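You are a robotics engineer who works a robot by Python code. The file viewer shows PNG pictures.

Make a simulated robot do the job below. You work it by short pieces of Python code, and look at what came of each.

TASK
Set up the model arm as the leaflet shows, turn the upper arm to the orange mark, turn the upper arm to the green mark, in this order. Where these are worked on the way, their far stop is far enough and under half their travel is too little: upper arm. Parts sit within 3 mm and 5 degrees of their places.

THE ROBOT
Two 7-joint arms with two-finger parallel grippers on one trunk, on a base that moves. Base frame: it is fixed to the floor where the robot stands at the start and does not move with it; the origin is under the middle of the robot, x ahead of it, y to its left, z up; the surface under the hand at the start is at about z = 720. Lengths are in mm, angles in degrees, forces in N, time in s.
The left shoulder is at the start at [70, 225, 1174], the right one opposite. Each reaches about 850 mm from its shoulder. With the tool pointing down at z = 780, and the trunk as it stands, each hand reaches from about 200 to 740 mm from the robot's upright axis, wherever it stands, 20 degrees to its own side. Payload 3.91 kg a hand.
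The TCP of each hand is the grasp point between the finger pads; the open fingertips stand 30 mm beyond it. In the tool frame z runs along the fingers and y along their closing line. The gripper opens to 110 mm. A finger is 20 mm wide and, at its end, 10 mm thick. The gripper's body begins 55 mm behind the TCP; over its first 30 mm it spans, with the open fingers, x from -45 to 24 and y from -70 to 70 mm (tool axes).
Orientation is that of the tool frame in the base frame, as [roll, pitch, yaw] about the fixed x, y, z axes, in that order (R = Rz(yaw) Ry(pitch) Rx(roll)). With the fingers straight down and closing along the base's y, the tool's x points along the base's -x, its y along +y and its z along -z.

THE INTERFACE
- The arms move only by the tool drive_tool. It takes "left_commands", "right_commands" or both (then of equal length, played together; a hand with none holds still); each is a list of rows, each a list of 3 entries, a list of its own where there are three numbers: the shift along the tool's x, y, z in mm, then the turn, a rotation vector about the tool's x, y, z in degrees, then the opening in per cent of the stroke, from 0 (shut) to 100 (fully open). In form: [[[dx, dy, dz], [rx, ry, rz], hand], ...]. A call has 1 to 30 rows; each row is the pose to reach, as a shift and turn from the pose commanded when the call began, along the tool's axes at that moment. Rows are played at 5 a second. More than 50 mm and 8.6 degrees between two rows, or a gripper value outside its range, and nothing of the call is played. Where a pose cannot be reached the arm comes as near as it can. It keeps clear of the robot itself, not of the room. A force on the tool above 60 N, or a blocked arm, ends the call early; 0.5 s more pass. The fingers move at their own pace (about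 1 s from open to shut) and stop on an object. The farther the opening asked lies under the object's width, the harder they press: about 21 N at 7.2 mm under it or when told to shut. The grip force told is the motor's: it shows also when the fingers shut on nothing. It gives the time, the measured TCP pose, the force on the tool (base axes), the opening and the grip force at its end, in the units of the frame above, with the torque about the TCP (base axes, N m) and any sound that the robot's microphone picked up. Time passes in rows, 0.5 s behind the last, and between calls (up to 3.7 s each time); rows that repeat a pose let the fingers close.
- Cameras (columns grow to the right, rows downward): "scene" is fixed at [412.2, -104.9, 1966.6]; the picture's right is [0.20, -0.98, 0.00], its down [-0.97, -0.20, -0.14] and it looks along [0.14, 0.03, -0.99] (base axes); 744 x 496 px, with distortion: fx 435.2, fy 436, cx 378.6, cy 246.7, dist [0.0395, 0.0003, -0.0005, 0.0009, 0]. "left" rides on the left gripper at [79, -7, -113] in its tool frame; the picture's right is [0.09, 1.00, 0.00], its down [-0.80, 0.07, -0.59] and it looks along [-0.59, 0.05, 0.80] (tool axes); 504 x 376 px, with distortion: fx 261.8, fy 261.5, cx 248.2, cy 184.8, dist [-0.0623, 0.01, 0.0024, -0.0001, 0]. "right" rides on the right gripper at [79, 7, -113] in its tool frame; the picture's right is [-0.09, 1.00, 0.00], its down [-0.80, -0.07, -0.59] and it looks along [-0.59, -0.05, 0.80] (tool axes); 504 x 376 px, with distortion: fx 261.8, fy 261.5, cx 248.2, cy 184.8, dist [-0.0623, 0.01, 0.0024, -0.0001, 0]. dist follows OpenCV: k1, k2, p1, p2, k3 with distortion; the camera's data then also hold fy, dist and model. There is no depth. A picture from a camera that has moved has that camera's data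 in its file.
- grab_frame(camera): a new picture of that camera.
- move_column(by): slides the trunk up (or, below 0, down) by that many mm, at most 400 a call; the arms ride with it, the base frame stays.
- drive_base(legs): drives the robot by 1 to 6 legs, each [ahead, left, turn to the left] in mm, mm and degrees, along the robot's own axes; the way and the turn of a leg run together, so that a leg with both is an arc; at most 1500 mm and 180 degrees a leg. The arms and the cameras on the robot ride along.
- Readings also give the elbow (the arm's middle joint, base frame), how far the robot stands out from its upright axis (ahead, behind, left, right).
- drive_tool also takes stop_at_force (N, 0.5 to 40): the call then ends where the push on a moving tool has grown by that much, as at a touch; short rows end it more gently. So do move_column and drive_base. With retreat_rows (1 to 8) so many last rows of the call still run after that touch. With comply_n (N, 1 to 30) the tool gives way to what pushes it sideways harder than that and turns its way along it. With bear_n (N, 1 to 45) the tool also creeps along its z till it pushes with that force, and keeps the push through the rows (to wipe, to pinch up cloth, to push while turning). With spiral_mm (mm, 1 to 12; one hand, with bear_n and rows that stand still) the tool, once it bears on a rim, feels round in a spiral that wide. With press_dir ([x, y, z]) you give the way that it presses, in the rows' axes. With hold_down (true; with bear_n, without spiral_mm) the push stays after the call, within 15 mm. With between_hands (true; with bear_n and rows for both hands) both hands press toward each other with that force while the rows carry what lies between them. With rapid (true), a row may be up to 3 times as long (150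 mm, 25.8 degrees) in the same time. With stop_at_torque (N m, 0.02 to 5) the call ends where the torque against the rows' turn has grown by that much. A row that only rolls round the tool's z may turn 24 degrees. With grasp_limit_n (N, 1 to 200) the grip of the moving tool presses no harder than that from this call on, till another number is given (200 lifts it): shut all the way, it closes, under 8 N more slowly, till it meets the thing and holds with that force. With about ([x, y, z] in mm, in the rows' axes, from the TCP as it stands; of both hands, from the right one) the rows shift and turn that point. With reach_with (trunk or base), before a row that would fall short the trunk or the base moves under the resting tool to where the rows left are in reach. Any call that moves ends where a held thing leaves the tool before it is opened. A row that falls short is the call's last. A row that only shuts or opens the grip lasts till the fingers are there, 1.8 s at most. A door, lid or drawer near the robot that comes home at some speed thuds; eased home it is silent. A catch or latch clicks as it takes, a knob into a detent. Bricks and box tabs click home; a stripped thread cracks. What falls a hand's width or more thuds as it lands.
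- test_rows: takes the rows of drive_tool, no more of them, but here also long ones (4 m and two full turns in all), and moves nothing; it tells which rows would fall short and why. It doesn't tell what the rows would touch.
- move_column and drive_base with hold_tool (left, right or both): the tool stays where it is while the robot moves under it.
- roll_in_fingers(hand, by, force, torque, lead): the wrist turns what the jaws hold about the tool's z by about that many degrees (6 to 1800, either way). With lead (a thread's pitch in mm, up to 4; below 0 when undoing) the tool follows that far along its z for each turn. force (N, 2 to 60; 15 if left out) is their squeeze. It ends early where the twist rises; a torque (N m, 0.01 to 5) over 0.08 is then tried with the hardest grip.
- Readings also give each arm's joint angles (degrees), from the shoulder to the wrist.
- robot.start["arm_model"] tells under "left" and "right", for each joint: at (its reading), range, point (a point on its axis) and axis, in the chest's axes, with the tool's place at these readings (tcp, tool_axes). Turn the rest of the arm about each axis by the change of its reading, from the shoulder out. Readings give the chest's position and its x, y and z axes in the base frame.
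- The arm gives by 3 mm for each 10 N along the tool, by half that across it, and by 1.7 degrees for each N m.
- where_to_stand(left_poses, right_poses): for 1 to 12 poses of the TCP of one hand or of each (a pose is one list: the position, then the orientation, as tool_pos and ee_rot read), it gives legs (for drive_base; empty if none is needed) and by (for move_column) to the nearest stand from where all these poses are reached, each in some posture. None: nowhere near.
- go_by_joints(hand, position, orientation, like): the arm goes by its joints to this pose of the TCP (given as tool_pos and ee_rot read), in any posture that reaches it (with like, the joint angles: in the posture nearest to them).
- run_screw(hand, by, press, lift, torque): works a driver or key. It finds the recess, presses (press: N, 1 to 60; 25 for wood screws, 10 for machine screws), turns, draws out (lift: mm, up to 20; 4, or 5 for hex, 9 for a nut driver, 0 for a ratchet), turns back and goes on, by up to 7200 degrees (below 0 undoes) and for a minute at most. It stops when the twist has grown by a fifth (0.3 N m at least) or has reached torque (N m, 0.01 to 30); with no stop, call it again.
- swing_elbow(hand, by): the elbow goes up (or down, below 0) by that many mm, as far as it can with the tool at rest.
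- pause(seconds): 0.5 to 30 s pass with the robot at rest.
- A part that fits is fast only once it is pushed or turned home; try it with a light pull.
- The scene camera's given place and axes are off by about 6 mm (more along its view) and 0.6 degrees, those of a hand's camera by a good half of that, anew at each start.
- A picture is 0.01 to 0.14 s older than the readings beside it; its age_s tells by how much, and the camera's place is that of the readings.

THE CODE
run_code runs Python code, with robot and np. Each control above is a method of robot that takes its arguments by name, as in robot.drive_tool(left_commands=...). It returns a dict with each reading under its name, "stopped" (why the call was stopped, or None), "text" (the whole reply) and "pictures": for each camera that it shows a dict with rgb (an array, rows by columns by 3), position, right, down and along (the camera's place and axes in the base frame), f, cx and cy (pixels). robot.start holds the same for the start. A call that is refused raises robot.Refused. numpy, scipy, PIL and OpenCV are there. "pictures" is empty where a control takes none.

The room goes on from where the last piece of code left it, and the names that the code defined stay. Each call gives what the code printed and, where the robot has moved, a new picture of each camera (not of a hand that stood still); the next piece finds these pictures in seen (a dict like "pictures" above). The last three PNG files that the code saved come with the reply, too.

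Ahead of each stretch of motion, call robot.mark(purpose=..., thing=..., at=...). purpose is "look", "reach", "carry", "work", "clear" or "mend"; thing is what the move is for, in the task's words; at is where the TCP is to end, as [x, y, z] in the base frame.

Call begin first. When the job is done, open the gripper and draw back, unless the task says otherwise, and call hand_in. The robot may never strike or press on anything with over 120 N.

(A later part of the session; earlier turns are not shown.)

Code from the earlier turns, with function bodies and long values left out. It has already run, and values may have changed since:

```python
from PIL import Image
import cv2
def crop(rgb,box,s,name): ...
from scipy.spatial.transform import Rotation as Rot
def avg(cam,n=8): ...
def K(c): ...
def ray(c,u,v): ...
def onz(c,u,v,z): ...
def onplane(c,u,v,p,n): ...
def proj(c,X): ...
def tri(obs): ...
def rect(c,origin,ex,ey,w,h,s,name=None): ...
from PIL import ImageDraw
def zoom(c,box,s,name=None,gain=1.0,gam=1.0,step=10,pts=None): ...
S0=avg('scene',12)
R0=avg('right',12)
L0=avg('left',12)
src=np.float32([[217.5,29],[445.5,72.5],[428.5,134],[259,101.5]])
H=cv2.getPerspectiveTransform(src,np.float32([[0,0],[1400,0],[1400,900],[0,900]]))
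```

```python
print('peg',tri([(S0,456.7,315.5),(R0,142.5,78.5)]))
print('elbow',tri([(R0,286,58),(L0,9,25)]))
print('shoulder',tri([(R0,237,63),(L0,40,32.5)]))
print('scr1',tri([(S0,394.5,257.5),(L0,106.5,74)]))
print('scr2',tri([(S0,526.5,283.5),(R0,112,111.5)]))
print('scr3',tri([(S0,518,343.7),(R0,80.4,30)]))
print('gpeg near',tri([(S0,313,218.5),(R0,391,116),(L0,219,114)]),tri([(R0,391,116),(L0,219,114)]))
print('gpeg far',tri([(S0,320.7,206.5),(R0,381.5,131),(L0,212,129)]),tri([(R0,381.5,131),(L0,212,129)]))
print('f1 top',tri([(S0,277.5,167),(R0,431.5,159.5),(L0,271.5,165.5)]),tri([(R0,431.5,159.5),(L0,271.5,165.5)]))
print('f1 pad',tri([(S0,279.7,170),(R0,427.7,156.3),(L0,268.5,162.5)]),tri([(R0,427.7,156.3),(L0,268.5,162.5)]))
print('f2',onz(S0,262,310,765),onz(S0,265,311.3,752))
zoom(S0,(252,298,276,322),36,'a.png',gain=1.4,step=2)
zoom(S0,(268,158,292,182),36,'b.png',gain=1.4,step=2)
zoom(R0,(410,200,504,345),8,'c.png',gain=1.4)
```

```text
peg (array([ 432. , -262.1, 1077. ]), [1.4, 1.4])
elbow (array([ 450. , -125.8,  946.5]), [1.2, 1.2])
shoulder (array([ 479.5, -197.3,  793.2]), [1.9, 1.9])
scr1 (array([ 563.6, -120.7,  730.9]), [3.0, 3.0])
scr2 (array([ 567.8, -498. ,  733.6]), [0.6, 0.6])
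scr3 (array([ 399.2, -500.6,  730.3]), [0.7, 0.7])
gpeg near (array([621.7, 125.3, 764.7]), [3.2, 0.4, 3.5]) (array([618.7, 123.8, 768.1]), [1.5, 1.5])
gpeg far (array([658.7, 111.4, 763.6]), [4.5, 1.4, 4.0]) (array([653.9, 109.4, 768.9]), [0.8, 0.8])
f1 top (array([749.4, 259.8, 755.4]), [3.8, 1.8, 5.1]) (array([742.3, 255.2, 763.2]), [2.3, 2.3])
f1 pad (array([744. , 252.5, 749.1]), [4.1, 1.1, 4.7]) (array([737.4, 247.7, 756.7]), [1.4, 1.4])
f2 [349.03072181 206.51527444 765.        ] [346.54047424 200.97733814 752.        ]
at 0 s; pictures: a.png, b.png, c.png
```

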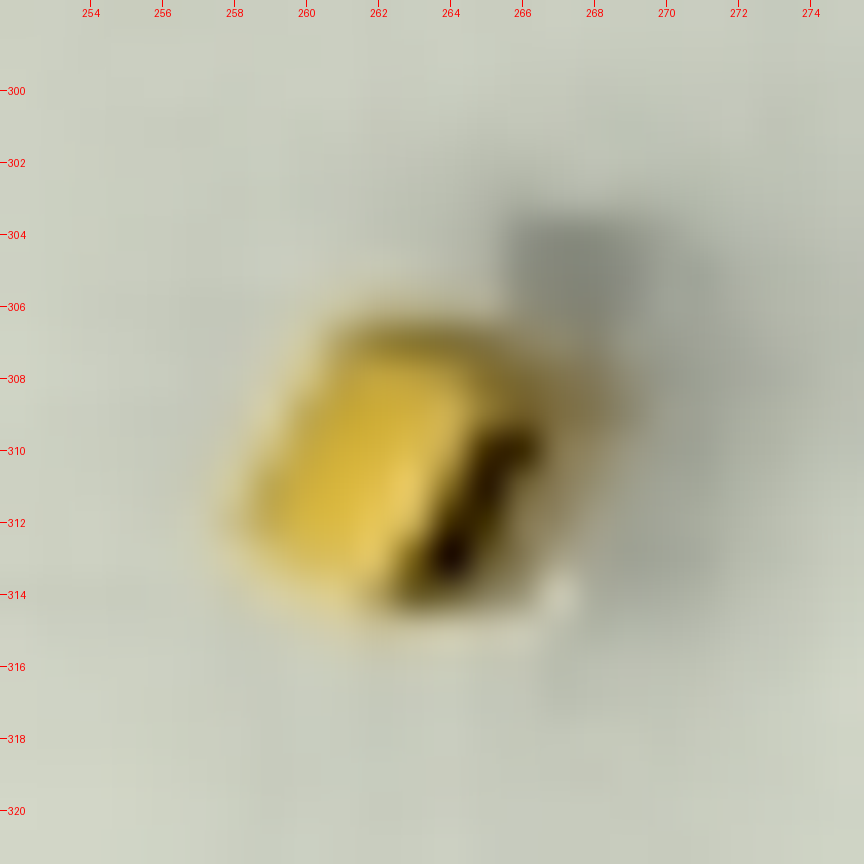

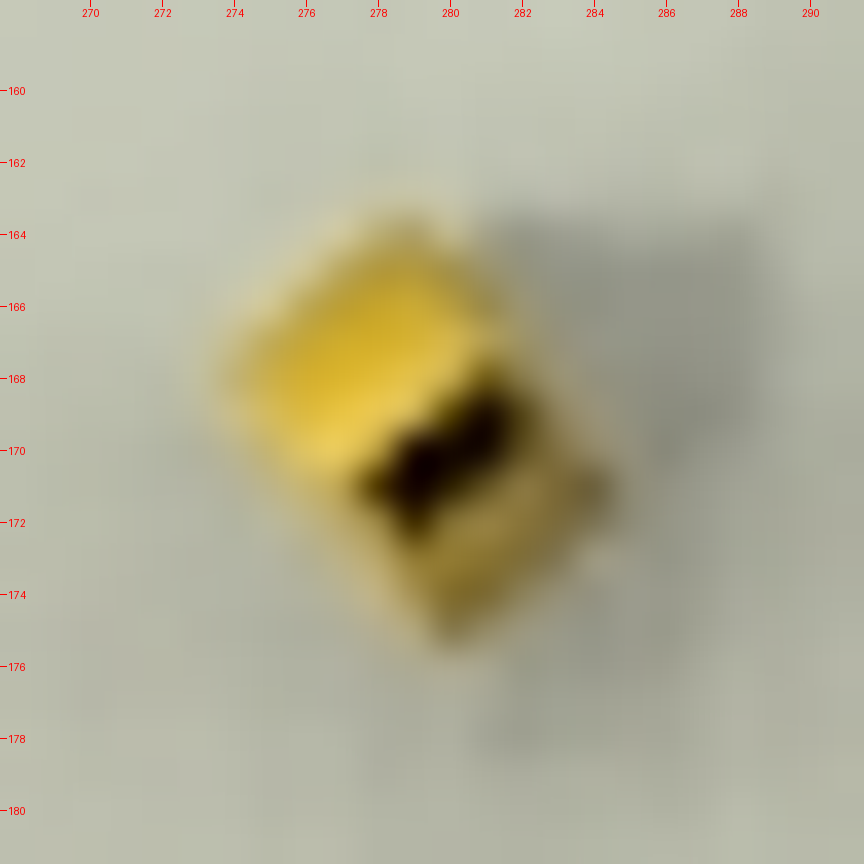

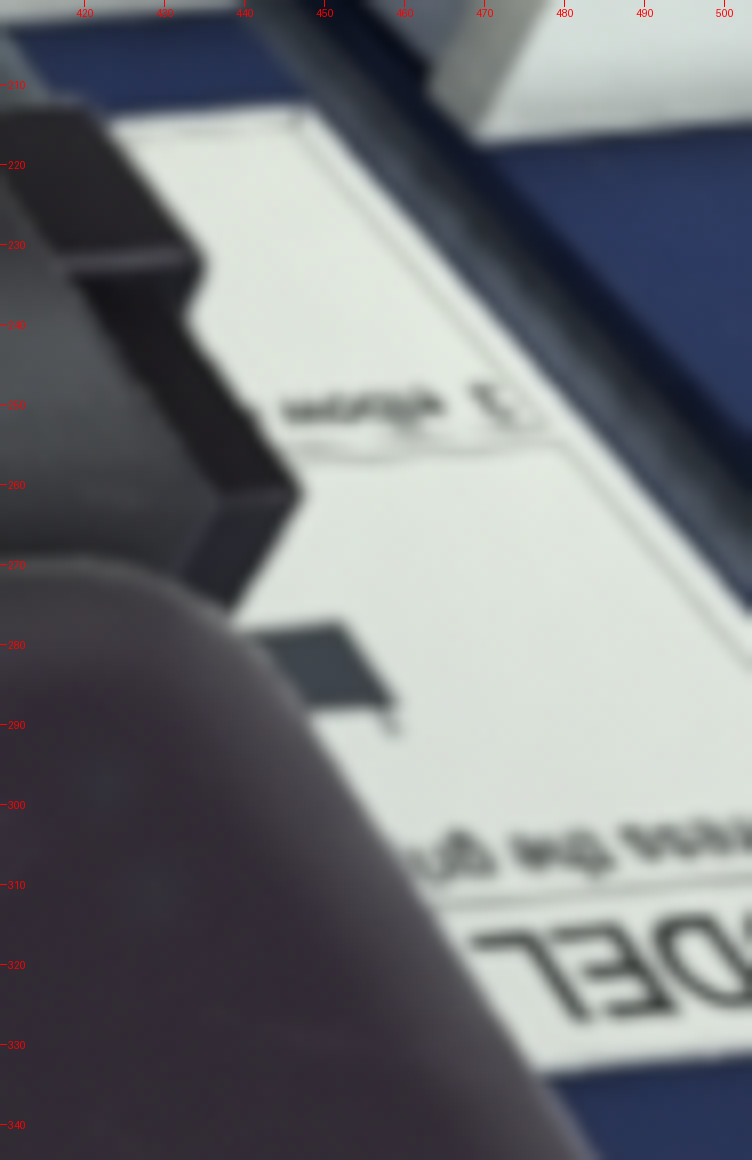

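```python
from scipy.optimize import least_squares
from scipy.spatial.transform import Slerp
AM=robot.start['arm_model']
def fk(h,q,pts=False):
    m=AM[h];R=np.eye(3);t=np.zeros(3);PP=[]
    for i in range(7):
        a=np.array(m['axis'][i]);p=np.array(m['point'][i]);PP.append(R@p+t)
        Ri=Rot.from_rotvec(a/np.linalg.norm(a)*np.radians(q[i]-m['at'][i])).as_matrix()
        t=R@(p-Ri@p)+t;R=R@Ri
    out=(R@np.array(m['tcp'])+t,R@np.array(m['tool_axes']).T)
    return out+(PP,) if pts else out
def Rz(a): return Rot.from_euler('z',a,degrees=True).as_matrix()
def Ry(a): return Rot.from_euler('y',a,degrees=True).as_matrix()
def Rx(a): return Rot.from_euler('x',a,degrees=True).as_matrix()
DOWN=np.diag([-1.,1,-1])
def eul(R): return Rot.from_matrix(R).as_euler('xyz',degrees=True).round(2).tolist()
def Rof(e): return Rot.from_euler('xyz',e,degrees=True).as_matrix()
def ik(h,p,R,chest,q0=None,wmid=0.02):
    cp,cR=chest; pl=cR.T@(np.array(p)-cp);Rl=cR.T@R
    rg=np.array(AM[h]['range']);q0=np.clip(np.array(AM[h]['at'] if q0 is None else q0,float),rg[:,0]+.5,rg[:,1]-.5)
    def f(q):
        a,b=fk(h,q)
        return np.r_[a-pl,200*Rot.from_matrix(b@Rl.T).as_rotvec(),wmid*(q-q0)]
    r=least_squares(f,q0,bounds=(rg[:,0],rg[:,1]),max_nfev=60)
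    el=cR@fk(h,r.x,True)[2][3]+cp
    return r.x.round(0),round(float(np.linalg.norm(r.fun[:6])),1),el.round()
def chest(x,y,hd,z=1174): return (np.array([x,y,0])+Rz(hd)@np.array([5,0,0])+[0,0,z],Rz(hd))
print(fk('left',AM['left']['at'])[1])
for hd in (0,-25):
    C=chest(0,0,hd); print('heading',hd)
    for n,p,yaws in [('block',(636,117,770),(-22,68,-112,158)),('f1',(745,257,775),(-40,50,-130,140)),('f2',(347,206,775),(-12,78,-102,168)),('peg',(432,-262,1130),(0,-90,90,180))]:
        for y in yaws: print(n,y,*ik('left',p,Rz(y)@DOWN,C))
```

```text
[[-1.0e+00 -5.0e-04  6.5e-03]
 [-5.0e-04  1.0e+00  3.0e-04]
 [-6.5e-03  3.0e-04 -1.0e+00]]
heading 0
block -22 [  90.   -3. -147.   41.  -45.   40.  129.] 0.0 [ 370.  199. 1160.]
block 68 [ 74.  -5. -53.   2. -71. -38. 153.] 0.3 [ 360.  181. 1104.]
block -112 [  90.   -3. -147.   41.  -45.   40.   39.] 0.0 [ 370.  199. 1160.]
block 158 [ 41.  -7.  -8.  51.  -4. -92. 172.] 0.0 [282. 186. 965.]
f1 -40 [  79.    3. -147.   12.  -42.   46.   92.] 49.0 [ 362.  231. 1102.]
f1 50 [  77.    1. -142.    7.  -48.   44.  172.] 52.6 [ 360.  220. 1093.]
f1 -130 [  79.    3. -147.   12.  -42.   46.    2.] 49.0 [ 362.  231. 1102.]
f1 140 [ 68.   3.   1.   7.  -0. -69. 137.] 34.2 [ 356.  239. 1082.]
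f2 -12 [ 110.   38. -147.  123.  -44.   -7.  151.] 0.0 [ 304.  400. 1245.]
f2 78 [-17.  19.   1. 122. -84. -72. 172.] 64.3 [  8. 324. 897.]
f2 -102 [ 110.   38. -147.  123.  -44.   -7.   61.] 0.0 [ 304.  400. 1245.]
f2 168 [  56.   -3.   -2.    2.   -0. -103.  172.] 232.3 [ 330.  207. 1024.]
peg 0 [127. -23. -95.  55. -80.  38. 172.] 55.0 [ 287.   89. 1334.]
peg -90 [ 144.  -23. -119.   66.  -35.   61.  116.] 48.8 [ 236.   92. 1387.]
peg 90 [ 96. -23.  39.   2. -69. -98. 172.] 219.2 [ 348.  120. 1220.]
peg 180 [ 144.  -23. -119.   66.  -35.   61.   26.] 48.8 [ 236.   92. 1387.]
heading -25
block -22 [ 104.   41. -147.   78.  -45.   20.  132.] 0.0 [ 448.  248. 1215.]
block 68 [ 37.  40. -23.  61. -84. -42. 172.] 36.5 [ 380.  279. 1000.]
block -112 [ 104.   41. -147.   77.  -45.   20.   42.] 0.0 [ 448.  248. 1215.]
block 158 [ 104.   41. -147.   77.  -45.   20.  -48.] 0.0 [ 448.  248. 1215.]
f1 -40 [  86.   37. -147.   30.  -47.   46.   89.] 0.0 [ 453.  226. 1140.]
f1 50 [  82.   36. -141.   24.  -53.   45.  172.] 0.1 [ 453.  218. 1126.]
f1 -130 [  86.   37. -147.   30.  -47.   46.   -1.] 0.1 [ 453.  226. 1140.]
f1 140 [ 46.  31.  21.  32. -44. -84. 172.] 0.1 [ 406.  237. 1014.]
f2 -12 [ 113.  101. -147.  135.  -67.  -27.  133.] 0.0 [ 250.  459. 1140.]
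f2 78 [ 118.  147. -147.  137.  -62.  -44.  172.] 55.3 [  43.  419. 1044.]
f2 -102 [ 110.  101. -145.  135.  -66.  -26.   43.] 0.1 [ 253.  458. 1144.]
f2 168 [ 108.  100. -143.  135.  -66.  -26.  -47.] 0.1 [ 255.  458. 1146.]
peg 0 [ 134.  -16. -125.   56.  -84.   63.  172.] 12.1 [ 309.   -3. 1366.]
peg -90 [ 143.  -11. -131.   72.  -57.   65.  108.] 0.0 [ 297.   31. 1400.]
peg 90 [ 126.  -14. -147.   42.  -84.   94.  172.] 266.7 [ 345.   -2. 1332.]
peg 180 [ 151.  -13. -143.   78.  -22.   70.   42.] 0.0 [ 265.   36. 1420.]
at 0 s; pictures: none, as the robot has not moved
```

```python
def rod(a,t):
    Kx=np.array([[0,-a[2],a[1]],[a[2],0,-a[0]],[-a[1],a[0],0]]);return np.eye(3)+np.sin(t)*Kx+(1-np.cos(t))*Kx@Kx
MM={h:dict(ax=np.array(AM[h]['axis'])/np.linalg.norm(AM[h]['axis'],axis=1,keepdims=True),p=np.array(AM[h]['point']),at=np.array(AM[h]['at']),rg=np.array(AM[h]['range']),tcp=np.array(AM[h]['tcp']),T=np.array(AM[h]['tool_axes']).T) for h in AM}
def fkJ(h,q):
    m=MM[h];R=np.eye(3);t=np.zeros(3);PP=np.zeros((7,3));A=np.zeros((7,3))
    for i in range(7):
        p=m['p'][i];PP[i]=R@p+t;A[i]=R@m['ax'][i]
        Ri=rod(m['ax'][i],np.radians(q[i]-m['at'][i]));t=R@(p-Ri@p)+t;R=R@Ri
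    x=R@m['tcp']+t
    return x,R@m['T'],np.r_[np.cross(A,x-PP).T,200*A.T]*np.pi/180,PP
def ik2(h,p,R,C,q0,it=60):
    cp,cR=C; pl=cR.T@(np.array(p)-cp);Rl=cR.T@R;rg=MM[h]['rg'];q=np.array(q0,float)
    for k in range(it):
        x,Rr,J,PP=fkJ(h,q);e=np.r_[pl-x,200*cv2.Rodrigues(Rl@Rr.T)[0].ravel()]
        g=np.exp(-(q-rg[:,0])/12)-np.exp(-(rg[:,1]-q)/12)
        w=1/(1+20*np.abs(g)**3);Ji=(w[:,None]*J.T)@np.linalg.inv((J*w)@J.T+.05*np.eye(6))
        dq=Ji@e+((np.eye(7)-Ji@J)@g*10 if k<it-5 else 0)
        dq*=min(1,15/max(1e-9,np.abs(dq).max()));q=np.clip(q+dq,rg[:,0],rg[:,1])
    err=np.linalg.norm(e);mar=min((q-rg[:,0]).min(),(rg[:,1]-q).min())
    return q.round(),round(mar-err,1),(cR@PP[3]+cp).round()
FWD=np.array([[0,0,1.],[0,-1,0],[1,0,0]]).T  # tool x up (camera on top), z ahead
print(np.linalg.det(FWD))
LP=[((636,117,770),-112),((745,257,775),-130),((347,206,775),-102),((432,-262,1110),-90),((432,-262,1175),-90)]
RP=[((411,-262,1050),0),((411,-194,1100),0),((411,-200,1085),128),((470,-155,884),-25),((470,-242,882),27)]
import time,itertools
t=time.time();res=[]
for x,y,hd,z in itertools.product((-40,0,40),(0,-70,-140),(-20,-32,-44),(1174,1240)):
    C=chest(x,y,hd,z)
    ml=[ik2('left',p,Rz(a)@DOWN,C,[120,30,-125,75,-55,40,70],35)[1] for p,a in LP]
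    mr=[ik2('right',p,Rx(a)@FWD,C,[20,40,-20,110,0,0,a],35)[1] for p,a in RP]
    res.append((min(ml+mr),(x,y,hd,z),ml,mr))
res.sort(key=lambda r:-r[0])
for r in res[:14]: print(r[0],r[1],np.array(r[2]),np.array(r[3]))
print(time.time()-t)
```

```text
1.0
14.9 (0, 0, -44, 1240) [32.  27.6 14.9 18.5 16.5] [27.  21.6 23.4 18.3 37. ]
14.2 (0, -70, -44, 1240) [31.8 20.2 17.6 16.2 14.2] [19.9 18.4 26.  15.7 30.3]
12.8 (0, 0, -32, 1240) [29.7 12.8 16.6 21.6 19.4] [19.1 15.1 15.5 15.1 47.5]
11.6 (40, 0, -44, 1240) [32.  31.2 11.6 20.2 18.6] [20.3 15.3 15.9 15.3 43. ]
10.9 (40, -70, -44, 1240) [31.1 30.3 17.2 18.  15.7] [16.5 10.9 18.6 12.7 36.2]
10.4 (0, -70, -44, 1174) [21.4 25.4 10.4 14.1 10.7] [21.3 21.8 21.4 15.5 33.5]
8.6 (40, 0, -32, 1240) [30.  28.7 12.3 22.9 22.1] [12.6  8.8  8.6 10.4 47.8]
8.3 (-40, 0, -44, 1174) [21.5 12.9 10.  13.5  8.3] [29.1 25.8 26.4 20.8 34.8]
6.9 (40, -70, -44, 1174) [21.4 23.6  6.9 15.7 10.4] [13.9 11.8 13.8 10.8 39. ]
6.7 (0, 0, -32, 1174) [22.  22.3  6.7 19.3 14.1] [12.3  9.9 10.1 13.5 43.5]
5.2 (-40, 0, -44, 1240) [31.6  5.2 19.3 16.6 13.5] [30.8 26.5 31.3 20.5 30.4]
5.0 (0, 0, -44, 1174) [21.2 22.7  5.  16.5 12.1] [21.1 17.8 18.4 18.  40.9]
4.1 (-40, -70, -44, 1174) [21.8  4.1 15.1 12.1  8.2] [27.5 27.9 29.2 13.9 27.7]
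3.6 (0, -140, -44, 1174) [21.8 13.2 16.9  9.3  3.6] [19.2 10.9 17.7  6.9 25. ]
3.1818552017211914
at 0 s; pictures: none, as the robot has not moved
```

```python
C=chest(15,0,-38,1240)
for p,a in LP: print(p,a,*ik2('left',p,Rz(a)@DOWN,C,[120,30,-125,75,-55,40,70]))
for q0 in ([20,40,-20,110,0,0,0],[120,60,-120,120,0,0,0]):
    for p,a in RP: print(p,a,*ik2('right',p,Rx(a)@FWD,C,q0))
for u,v in [(295,353),(388,372),(400,400),(395,440),(262,415),(270,380),(563,410),(555,490),(200,310)]: print(onz(S0,u,v,250).round(),onz(S0,u,v,0).round())
print(robot.where_to_stand(left_poses=[list(p)+eul(Rz(a)@DOWN) for p,a in LP],right_poses=[list(p)+eul(Rx(a)@Ry(.5)@FWD) for p,a in RP])['text'])
```

```text
(636, 117, 770) -112 [  74.   70. -110.   80.  -54.    0.   28.] 29.6 [ 469.  279. 1201.]
(745, 257, 775) -130 [  70.   60. -116.   36.  -53.   27.  -15.] 30.7 [ 484.  237. 1175.]
(347, 206, 775) -102 [  43.  102. -112.  130.  -25.  -28.   34.] 13.8 [ 364.  390. 1268.]
(432, -262, 1110) -90 [ 134.   11. -125.   94.  -63.   42.  117.] 21.3 [ 410.   32. 1440.]
(432, -262, 1175) -90 [ 143.    9. -127.   90.  -64.   52.  113.] 19.5 [ 378.   41. 1471.]
(411, -262, 1050) 0 [  32.   41.  -76.  123.   31.  -24. -146.] 20.7 [ -79. -445. 1041.]
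(411, -194, 1100) 0 [  52.   31.  -98.  127.   51.  -40. -151.] 16.5 [  12. -459. 1075.]
(411, -200, 1085) 128 [  8.  22. -58. 128.  23. -28. -43.] 16.2 [ -86. -330.  961.]
(470, -155, 884) -25 [  47.    8. -119.   81.   62.  -25. -156.] 16.3 [  84. -372. 1030.]
(470, -242, 882) 27 [  20.   21.  -72.   87.   30.    1. -123.] 43.9 [ -42. -354.  973.]
(411, -262, 1050) 0 [  62.   41. -109.  122.   49.  -30. -134.] 22.0 [ -17. -493. 1123.]
(411, -194, 1100) 0 [  65.   29. -109.  127.   58.  -44. -145.] 17.1 [  42. -473. 1120.]
(411, -200, 1085) 128 [  55.   32. -102.  126.   52.  -38.  -20.] 18.0 [  14. -465. 1086.]
(470, -155, 884) -25 [  47.    8. -119.   81.   63.  -25. -156.] 16.3 [  85. -372. 1031.]
(470, -242, 882) 27 [  42.   22. -104.   84.   50.  -12. -104.] 33.7 [  24. -410. 1026.]
[189. 177. 250.] [156. 218.   0.]
[ 191. -187.  250.] [ 159. -198.    0.]
[ 100. -251.  250.] [  55. -272.    0.]
[ -42. -260.  250.] [-108. -282.    0.]
[-55. 246. 250.] [-123.  297.    0.]
[ 73. 247. 250.] [ 24. 298.   0.]
[ 191. -853.  250.] [ 159. -961.    0.]
[ -88. -859.  250.] [-161. -969.    0.]
[275. 574. 250.] [255. 673.   0.]
legs: [[75.0, 0.0, 0.0], [0.0, 0.0, -60.0]]
by: 0.0
at 0 s; pictures: scene
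```

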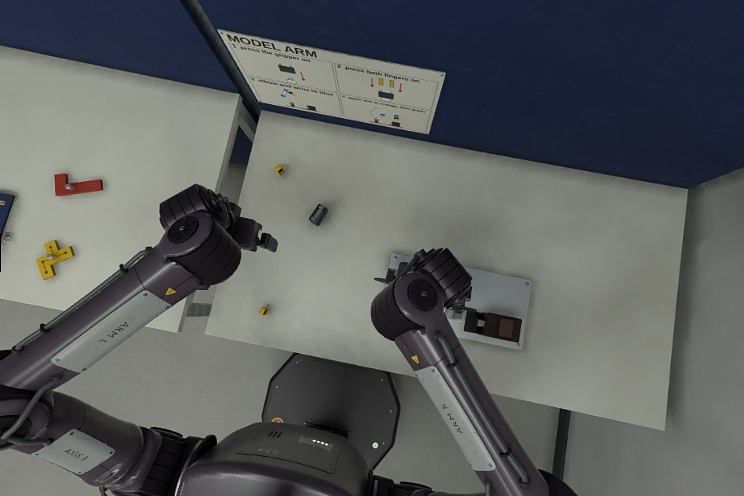

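```python
def chk(x,y,hd,dz,LP=LP,RP=RP):
    def tf(p,R): return (Rz(-hd)@(np.array(p)-[x,y,dz])+[-1.8,3.4,0]).round(1).tolist()+eul(Rz(-hd)@R)
    return robot.where_to_stand(left_poses=[tf(p,Rz(a)@DOWN) for p,a in LP],right_poses=[tf(p,Rx(a)@FWD) for p,a in RP])['text'].replace('\n',' ')
RP2=RP+[((350,-262,1060),0),((360,-200,1085),128),((390,-155,884),-25)]
for s in [(15,0,-40,66),(0,0,-45,66),(20,0,-50,66),(20,0,-50,0),(0,0,-45,100)]:
    t=time.time();print(s,chk(*s,RP=RP2),time.time()-t)
```

```text
code9:4: UserWarning: Gimbal lock detected. Setting third angle to zero since it is not possible to uniquely determine all angles.
  return robot.where_to_stand(left_poses=[tf(p,Rz(a)@DOWN) for p,a in LP],right_poses=[tf(p,Rx(a)@FWD) for p,a in RP])['text'].replace('\n',' ')
(15, 0, -40, 66) legs: [[0.0, 150.0, 0.0], [0.0, 0.0, -15.0]] by: 0.0 0.2910959720611572
(0, 0, -45, 66) legs: [[0.0, 150.0, 0.0]] by: 0.0 0.24982523918151855
(20, 0, -50, 66) legs: [[0.0, 150.0, 0.0]] by: 0.0 0.24385571479797363
(20, 0, -50, 0) legs: [[0.0, 75.0, 0.0], [0.0, 0.0, -15.0]] by: 0.0 0.23943686485290527
(0, 0, -45, 100) legs: [[0.0, 150.0, 0.0]] by: 0.0 0.23106861114501953
at 0 s; pictures: scene
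```

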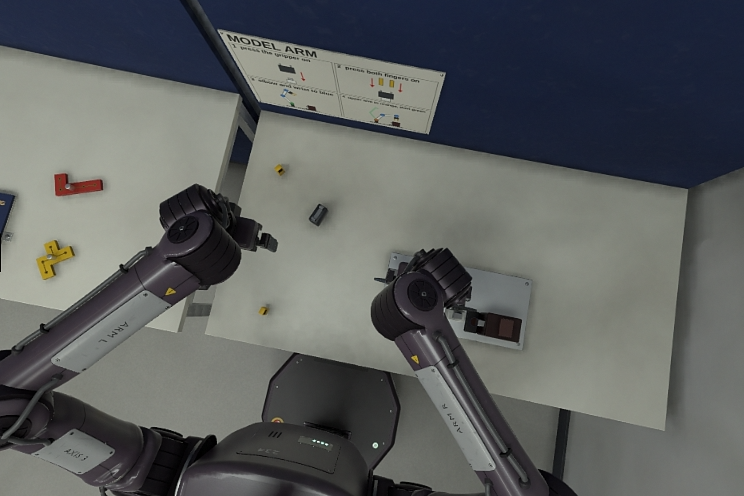

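```python
import warnings;warnings.filterwarnings('ignore')
def chk1(x,y,hd,dz,h,p,R):
    r=robot.where_to_stand(**{h+'_poses':[(Rz(-hd)@(np.array(p)-[x,y,dz])+[-1.8,3.4,0]).round(1).tolist()+eul(Rz(-hd)@R)]})
    return int(r['legs']==[] and r['by']==0)
for s in [(15,0,-40,66),(0,0,-45,66),(20,30,-45,40),(20,60,-45,40),(40,60,-50,40),(20,40,-45,0),(40,60,-50,0),(40,80,-55,0)]:
    print(s,[chk1(*s,'left',p,Rz(a)@DOWN) for p,a in LP],[chk1(*s,'right',p,Rx(a)@FWD) for p,a in RP2])
    C=chest(s[0],s[1],s[2],1174+s[3])
    print('   ',np.array([ik2('left',p,Rz(a)@DOWN,C,[120,30,-125,75,-55,40,70])[1] for p,a in LP]),np.array([ik2('right',p,Rx(a)@FWD,C,[50,40,-100,110,40,0,a-130])[1] for p,a in RP2]))
```

```text
(15, 0, -40, 66) [1, 0, 1, 1, 1] [1, 1, 1, 1, 1, 1, 1, 1]
    [30.2 31.3 13.6 20.7 19. ] [22.8 18.  18.8 17.  42.4 11.5 10.   7.8]
(0, 0, -45, 66) [1, 0, 1, 1, 1] [1, 1, 1, 1, 1, 1, 1, 1]
    [31.9 31.7 14.8 18.2 16.2] [28.9 23.8 24.7 19.8 36.5 17.  15.4 11.9]
(20, 30, -45, 40) [1, 0, 1, 1, 1] [1, 1, 1, 1, 1, 1, 1, 1]
    [27.2 28.   7.2 19.  16. ] [23.3 17.3 18.4 18.9 44.2 11.8  9.3 10.6]
(20, 60, -45, 40) [1, 0, 1, 1, 1] [1, 1, 1, 1, 1, 1, 1, 1]
    [26.5 27.3  6.3 18.6 15. ] [24.8 17.5 18.8 20.5 46.6 13.6  9.7 12.7]
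(40, 60, -50, 40) [1, 0, 1, 1, 1] [1, 1, 1, 1, 1, 1, 1, 1]
    [28.6 30.1  4.3 18.6 15.6] [25.  17.3 18.6 20.1 44.4 13.9  9.6 12.8]
(20, 40, -45, 0) [1, 0, 1, 1, 1] [1, 1, 1, 1, 1, 1, 1, 1]
    [20.3 20.9  1.1 17.2 12.6] [20.  14.5 15.4 19.4 47.7  8.5  6.1 10.1]
(40, 60, -50, 0) [1, 0, 0, 1, 1] [1, 1, 1, 1, 1, 1, 1, 1]
    [ 21.   21.7 -17.6  17.   12.5] [21.4 14.7 15.7 20.1 47.1 10.2  6.4 12. ]
(40, 80, -55, 0) [1, 0, 0, 1, 1] [1, 1, 1, 1, 1, 1, 1, 1]
    [ 22.1  23.2 -27.2  15.1  10.4] [26.9 19.2 20.3 22.7 42.7 15.6 10.8 15.6]
at 0 s; pictures: scene
```

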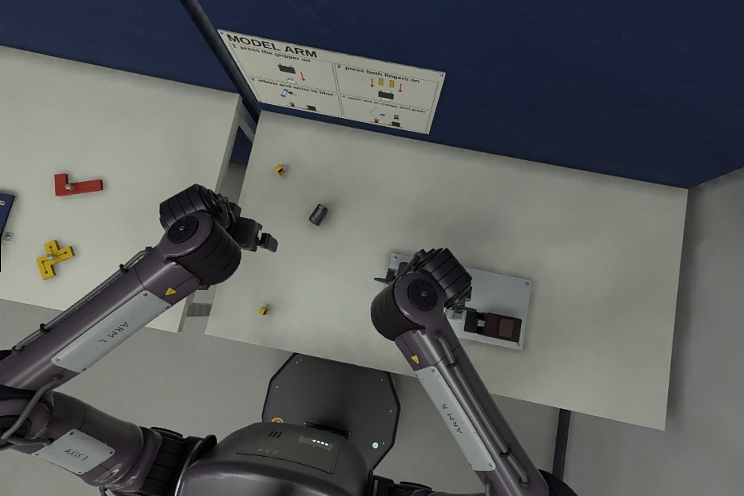

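```python
last=robot.start
CMD={}
def meas(h,r=None):
    r=r or last; return np.array(r[h+'_tool_pos'],float),Rof(r[h+'_ee_rot'])
def sync(h): CMD[h]=meas(h)
for h in('left','right'): sync(h)
GR={'left':100.,'right':100.}
def torows(h,poses):
    p0,Ra=CMD[h]
    return [[(Ra.T@(np.array(p)-p0)).round(3).tolist(),Rot.from_matrix(Ra.T@R).as_rotvec(degrees=True).round(3).tolist(),float(np.clip(g,0,100))] for p,R,g in poses]
for s in [(15,0,-40,66),(30,0,-45,66),(45,0,-50,66),(50,-10,-50,50),(60,0,-52,66)]:
    x,y,hd,dz=s
    ps=[(Rz(-hd)@(np.array(p)-[x,y,dz])+[-1.8,3.4,0],Rz(-hd)@Rz(-130)@DOWN,100) for p in [(745,257,860),(745,257,775)]]
    print(s,robot.test_rows(left_commands=torows('left',ps))['text'],[chk1(*s,'left',p,Rz(a)@DOWN) for p,a in LP],[chk1(*s,'right',p,Rx(a)@FWD) for p,a in RP2])
    C=chest(s[0],s[1],s[2],1174+s[3])
    print('   ',np.array([ik2('left',p,Rz(a)@DOWN,C,[120,30,-125,75,-55,40,70])[1] for p,a in LP]),np.array([ik2('right',p,Rx(a)@FWD,C,[50,40,-100,110,40,0,a-130])[1] for p,a in RP2]))
```

```text
(15, 0, -40, 66) every row is in reach [1, 0, 1, 1, 1] [1, 1, 1, 1, 1, 1, 1, 1]
    [30.2 31.3 13.6 20.7 19. ] [22.8 18.  18.8 17.  42.4 11.5 10.   7.8]
(30, 0, -45, 66) left hand would fall short: row 1, 2 (row 1: joint 3, 5 at its end (1 is at the shoulder); short by 432.0 mm and 55.0 degrees; another posture of the arm reaches the last pose; with reach_with the robot looks for a place from which the rows are in reach) [1, 0, 1, 1, 1] [1, 1, 1, 1, 1, 1, 1, 1]
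    [32.8 33.9 12.3 19.6 17.8] [23.5 18.3 19.2 16.9 41.3 12.2 10.4  8.6]
(45, 0, -50, 66) left hand would fall short: row 1, 2 (row 1: joint 3, 5 at its end (1 is at the shoulder); short by 489.0 mm and 55.0 degrees; another posture of the arm reaches the last pose; with reach_with the robot looks for a place from which the rows are in reach) [1, 0, 1, 1, 1] [1, 1, 1, 1, 1, 1, 0, 1]
    [36.7 38.  12.1 18.3 16.3] [24.2 18.5 19.4 16.8 39.  12.8 10.6  9.2]
(50, -10, -50, 50) left hand would fall short: row 1, 2 (row 1: joint 3, 5 at its end (1 is at the shoulder); short by 496.0 mm and 56.0 degrees; another posture of the arm reaches the last pose; with reach_with the robot looks for a place from which the rows are in reach) [1, 0, 1, 1, 1] [1, 1, 1, 1, 1, 1, 0, 1]
    [34.4 36.7  9.9 17.8 15.5] [21.2 16.4 17.1 15.5 40.1  9.9  8.3  7.1]
(60, 0, -52, 66) left hand would fall short: row 1, 2 (row 1: joint 3, 5 at its end (1 is at the shoulder); short by 506.0 mm and 55.0 degrees; another posture of the arm reaches the last pose; with reach_with the robot looks for a place from which the rows are in reach) [1, 0, 1, 1, 1] [1, 1, 1, 1, 1, 1, 0, 1]
    [37.2 36.9 12.  18.1 16. ] [22.8 16.9 17.9 15.9 39.6 11.7  9.2  8.5]
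at 0 s; pictures: scene
```

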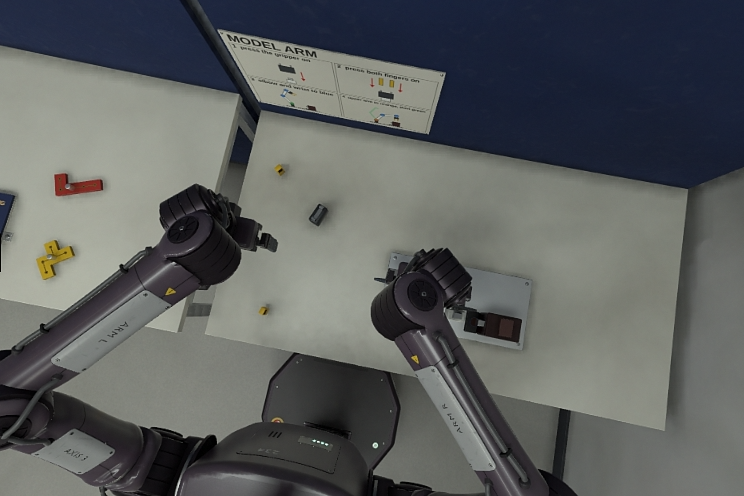

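```python
def show(r,hs=('left','right')):
    print('t',r['t'],'stopped:',r['stopped'])
    for h in hs: print(h,r[h+'_tool_pos'],r[h+'_ee_rot'],'F',r[h+'_ft_force'],'T',r[h+'_wrist_torque'],'w',r[h+'_gripper_width'],r[h+'_grip_force'],'q',r[h+'_joint angles'],'el',r[h+'_elbow'])
    known=set(robot.start.keys())
    print({k:v for k,v in r.items() if k not in known},r['chest position'],r['robot x, y, heading'])
robot.mark(purpose='reach',thing='model arm',at=[270,-430,1247])
last=robot.move_column(by=55)
last=robot.drive_base(legs=[[24,7,-40]])
print(last['text'])
for h in('left','right'): sync(h)
S1=avg('scene');R1=avg('right');L1=avg('left')
zoom(S1,(360,235,545,360),8,'a.png',gain=1.4,gam=.85)
```

```text
t: 3.7
left_tool_pos: [505.5, -179.6, 1247.6]
left_ee_rot: [180.0, -0.1, 139.8]
left_ft_force: [-0.1, -0.1, 0.5]
left_wrist_torque: [-0.02, 0.0, -0.02]
left_gripper_width: 109.8
left_grip_force: 0.1
left_joint angles: [153.5, 19.9, -133.8, 87.8, -83.9, 57.5, 137.0]
left_elbow: [387.2, 104.3, 1480.9]
right_tool_pos: [265.6, -433.4, 1247.7]
right_ee_rot: [-180.0, -0.2, 139.8]
right_ft_force: [-0.2, -0.8, 0.3]
right_wrist_torque: [-0.02, -0.01, 0.0]
right_gripper_width: 110.2
right_grip_force: 0.1
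right_joint angles: [155.5, 22.7, -132.0, 92.7, -83.9, 56.8, 139.8]
right_elbow: [-35.5, -379.2, 1480.9]
trunk travel left (down, up): [-723.0, 217.0]
robot x, y, heading: [25.5, -3.1, -40.5]
stands out: [534.0, 265.0, 393.0, 405.0]
chest position: [28.8, -3.9, 1228.7]
chest axes: [[0.7635, -0.6458, -0.0036], [0.6458, 0.7635, -0.0004], [0.003, -0.002, 1.0]]
at 4 s; pictures: scene, right, left, a.png
```

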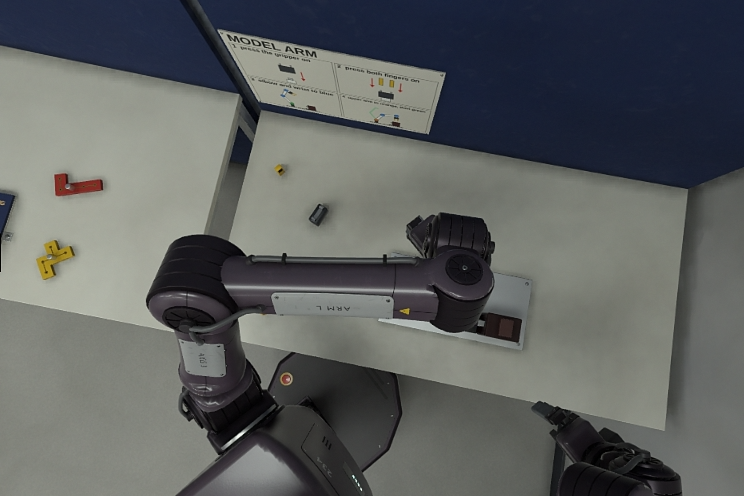

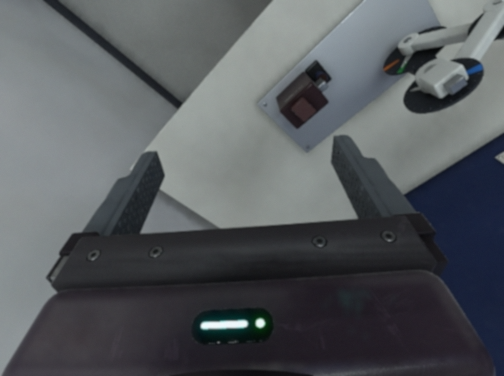

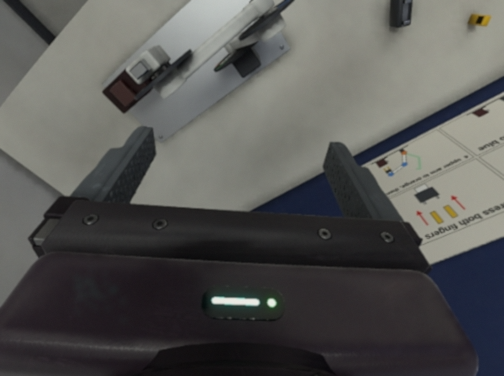

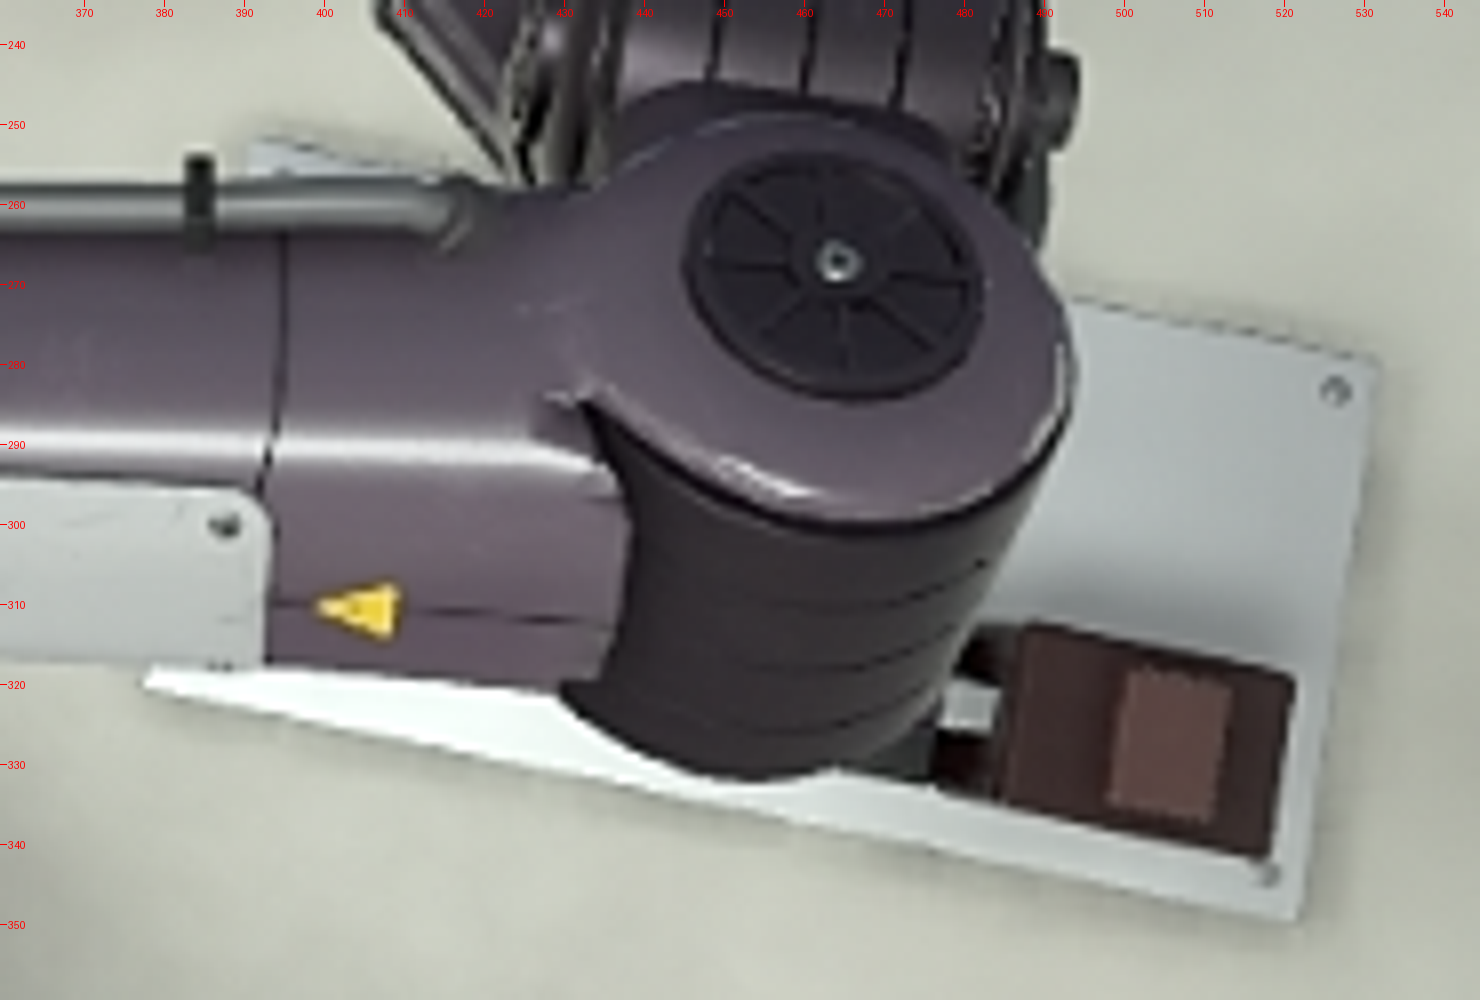

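```python
zoom(R1,(374,0,504,120),10,'a.png',gain=1.3,gam=.85)
zoom(L1,(95,0,300,145),7,'b.png',gain=1.3,gam=.85)
zoom(L1,(354,0,504,240),6,'c.png',gain=1.2)
```

```text
at 4 s; pictures: a.png, b.png, c.png
```

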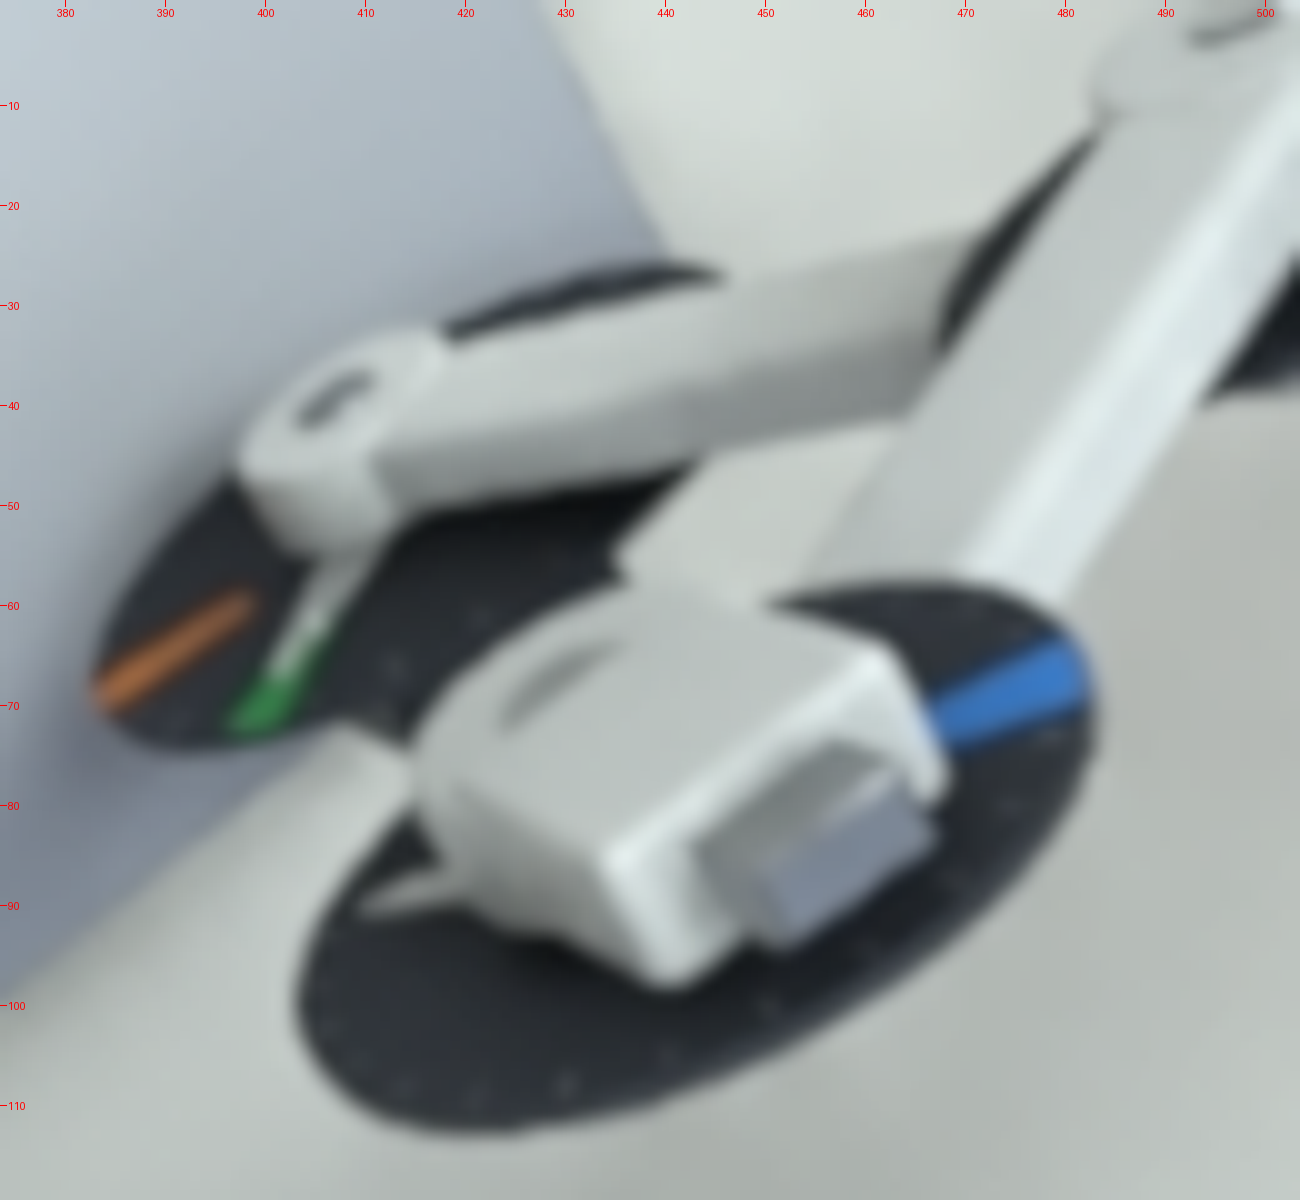

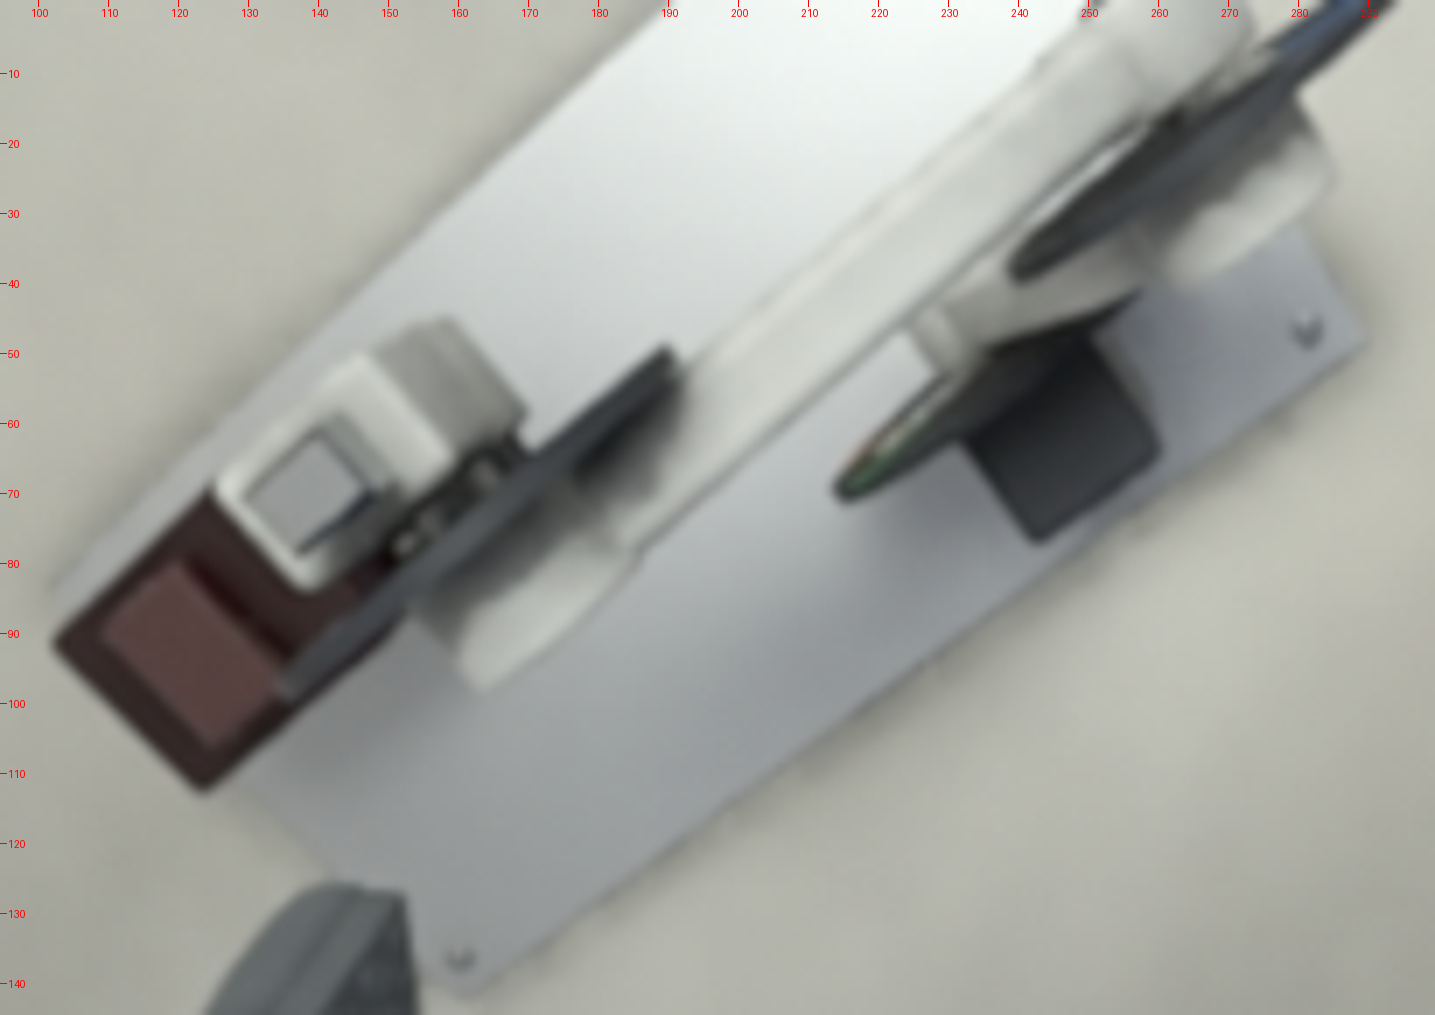

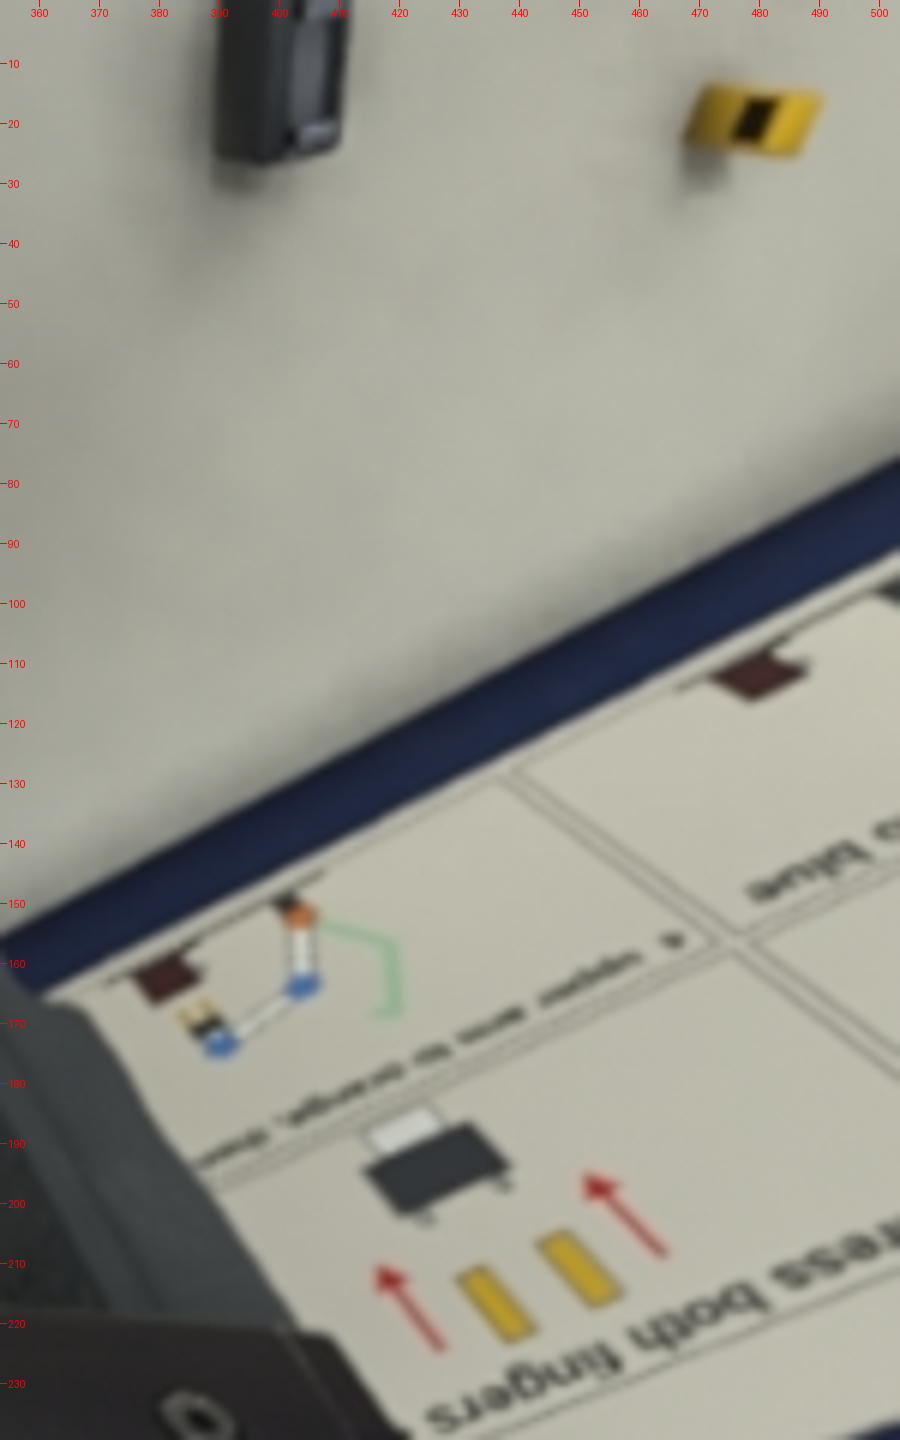

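```python
ims=[zoom(R1,(250,90,330,160),9,gain=1.2),zoom(R1,(130,135,180,205),9,gain=1.5),zoom(R1,(320,120,370,190),9,gain=1.5)]
def cat(ims,name):
    W=sum(i.width for i in ims);Hh=max(i.height for i in ims);o=Image.new('RGB',(W,Hh));x=0
    for i in ims: o.paste(i,(x,0));x+=i.width
    o.save(name)
cat(ims,'a.png')
print(tri([(S0,456.7,315.5),(R0,142.5,78.5),(R1,457.8,86),(L1,138.3,69.5)]))
print(tri([(R0,237,63),(L0,40,32.5),(R1,407,39.5)]))
print(tri([(R0,286,58),(L0,9,25),(R1,497.5,1.5)]))
print('blue wrist outer',tri([(R0,195.5,85),(R1,481,66.3)]))
print(onplane(R1,429.5,68,(420,0,0),(1,0,0)))
cat([Image.fromarray(rect(c,(450,-200,1100),(0,-1,0),(0,0,-1),120,120,5)) for c in (R0,R1)],'b.png')
cat([Image.fromarray(rect(R1,(510,-130,860),(0,-1,0),(0,0,-1),140,140,4)),Image.fromarray(rect(R0,(480,-60,1020),(0,-1,0),(0,0,-1),140,140,4))],'c.png')
```

```text
(array([ 430.6, -265.2, 1069.6]), [3.9, 2.0, 2.3, 5.1])
(array([ 479.8, -199.6,  787.8]), [3.2, 1.8, 1.7])
(array([ 450.7, -128.3,  941.1]), [3.4, 1.8, 2.4])
blue wrist outer (array([ 449.9, -226.5, 1040.4]), [0.7, 0.7])
[ 420.         -267.05701093 1019.75344869]
at 4 s; pictures: a.png, b.png, c.png
```

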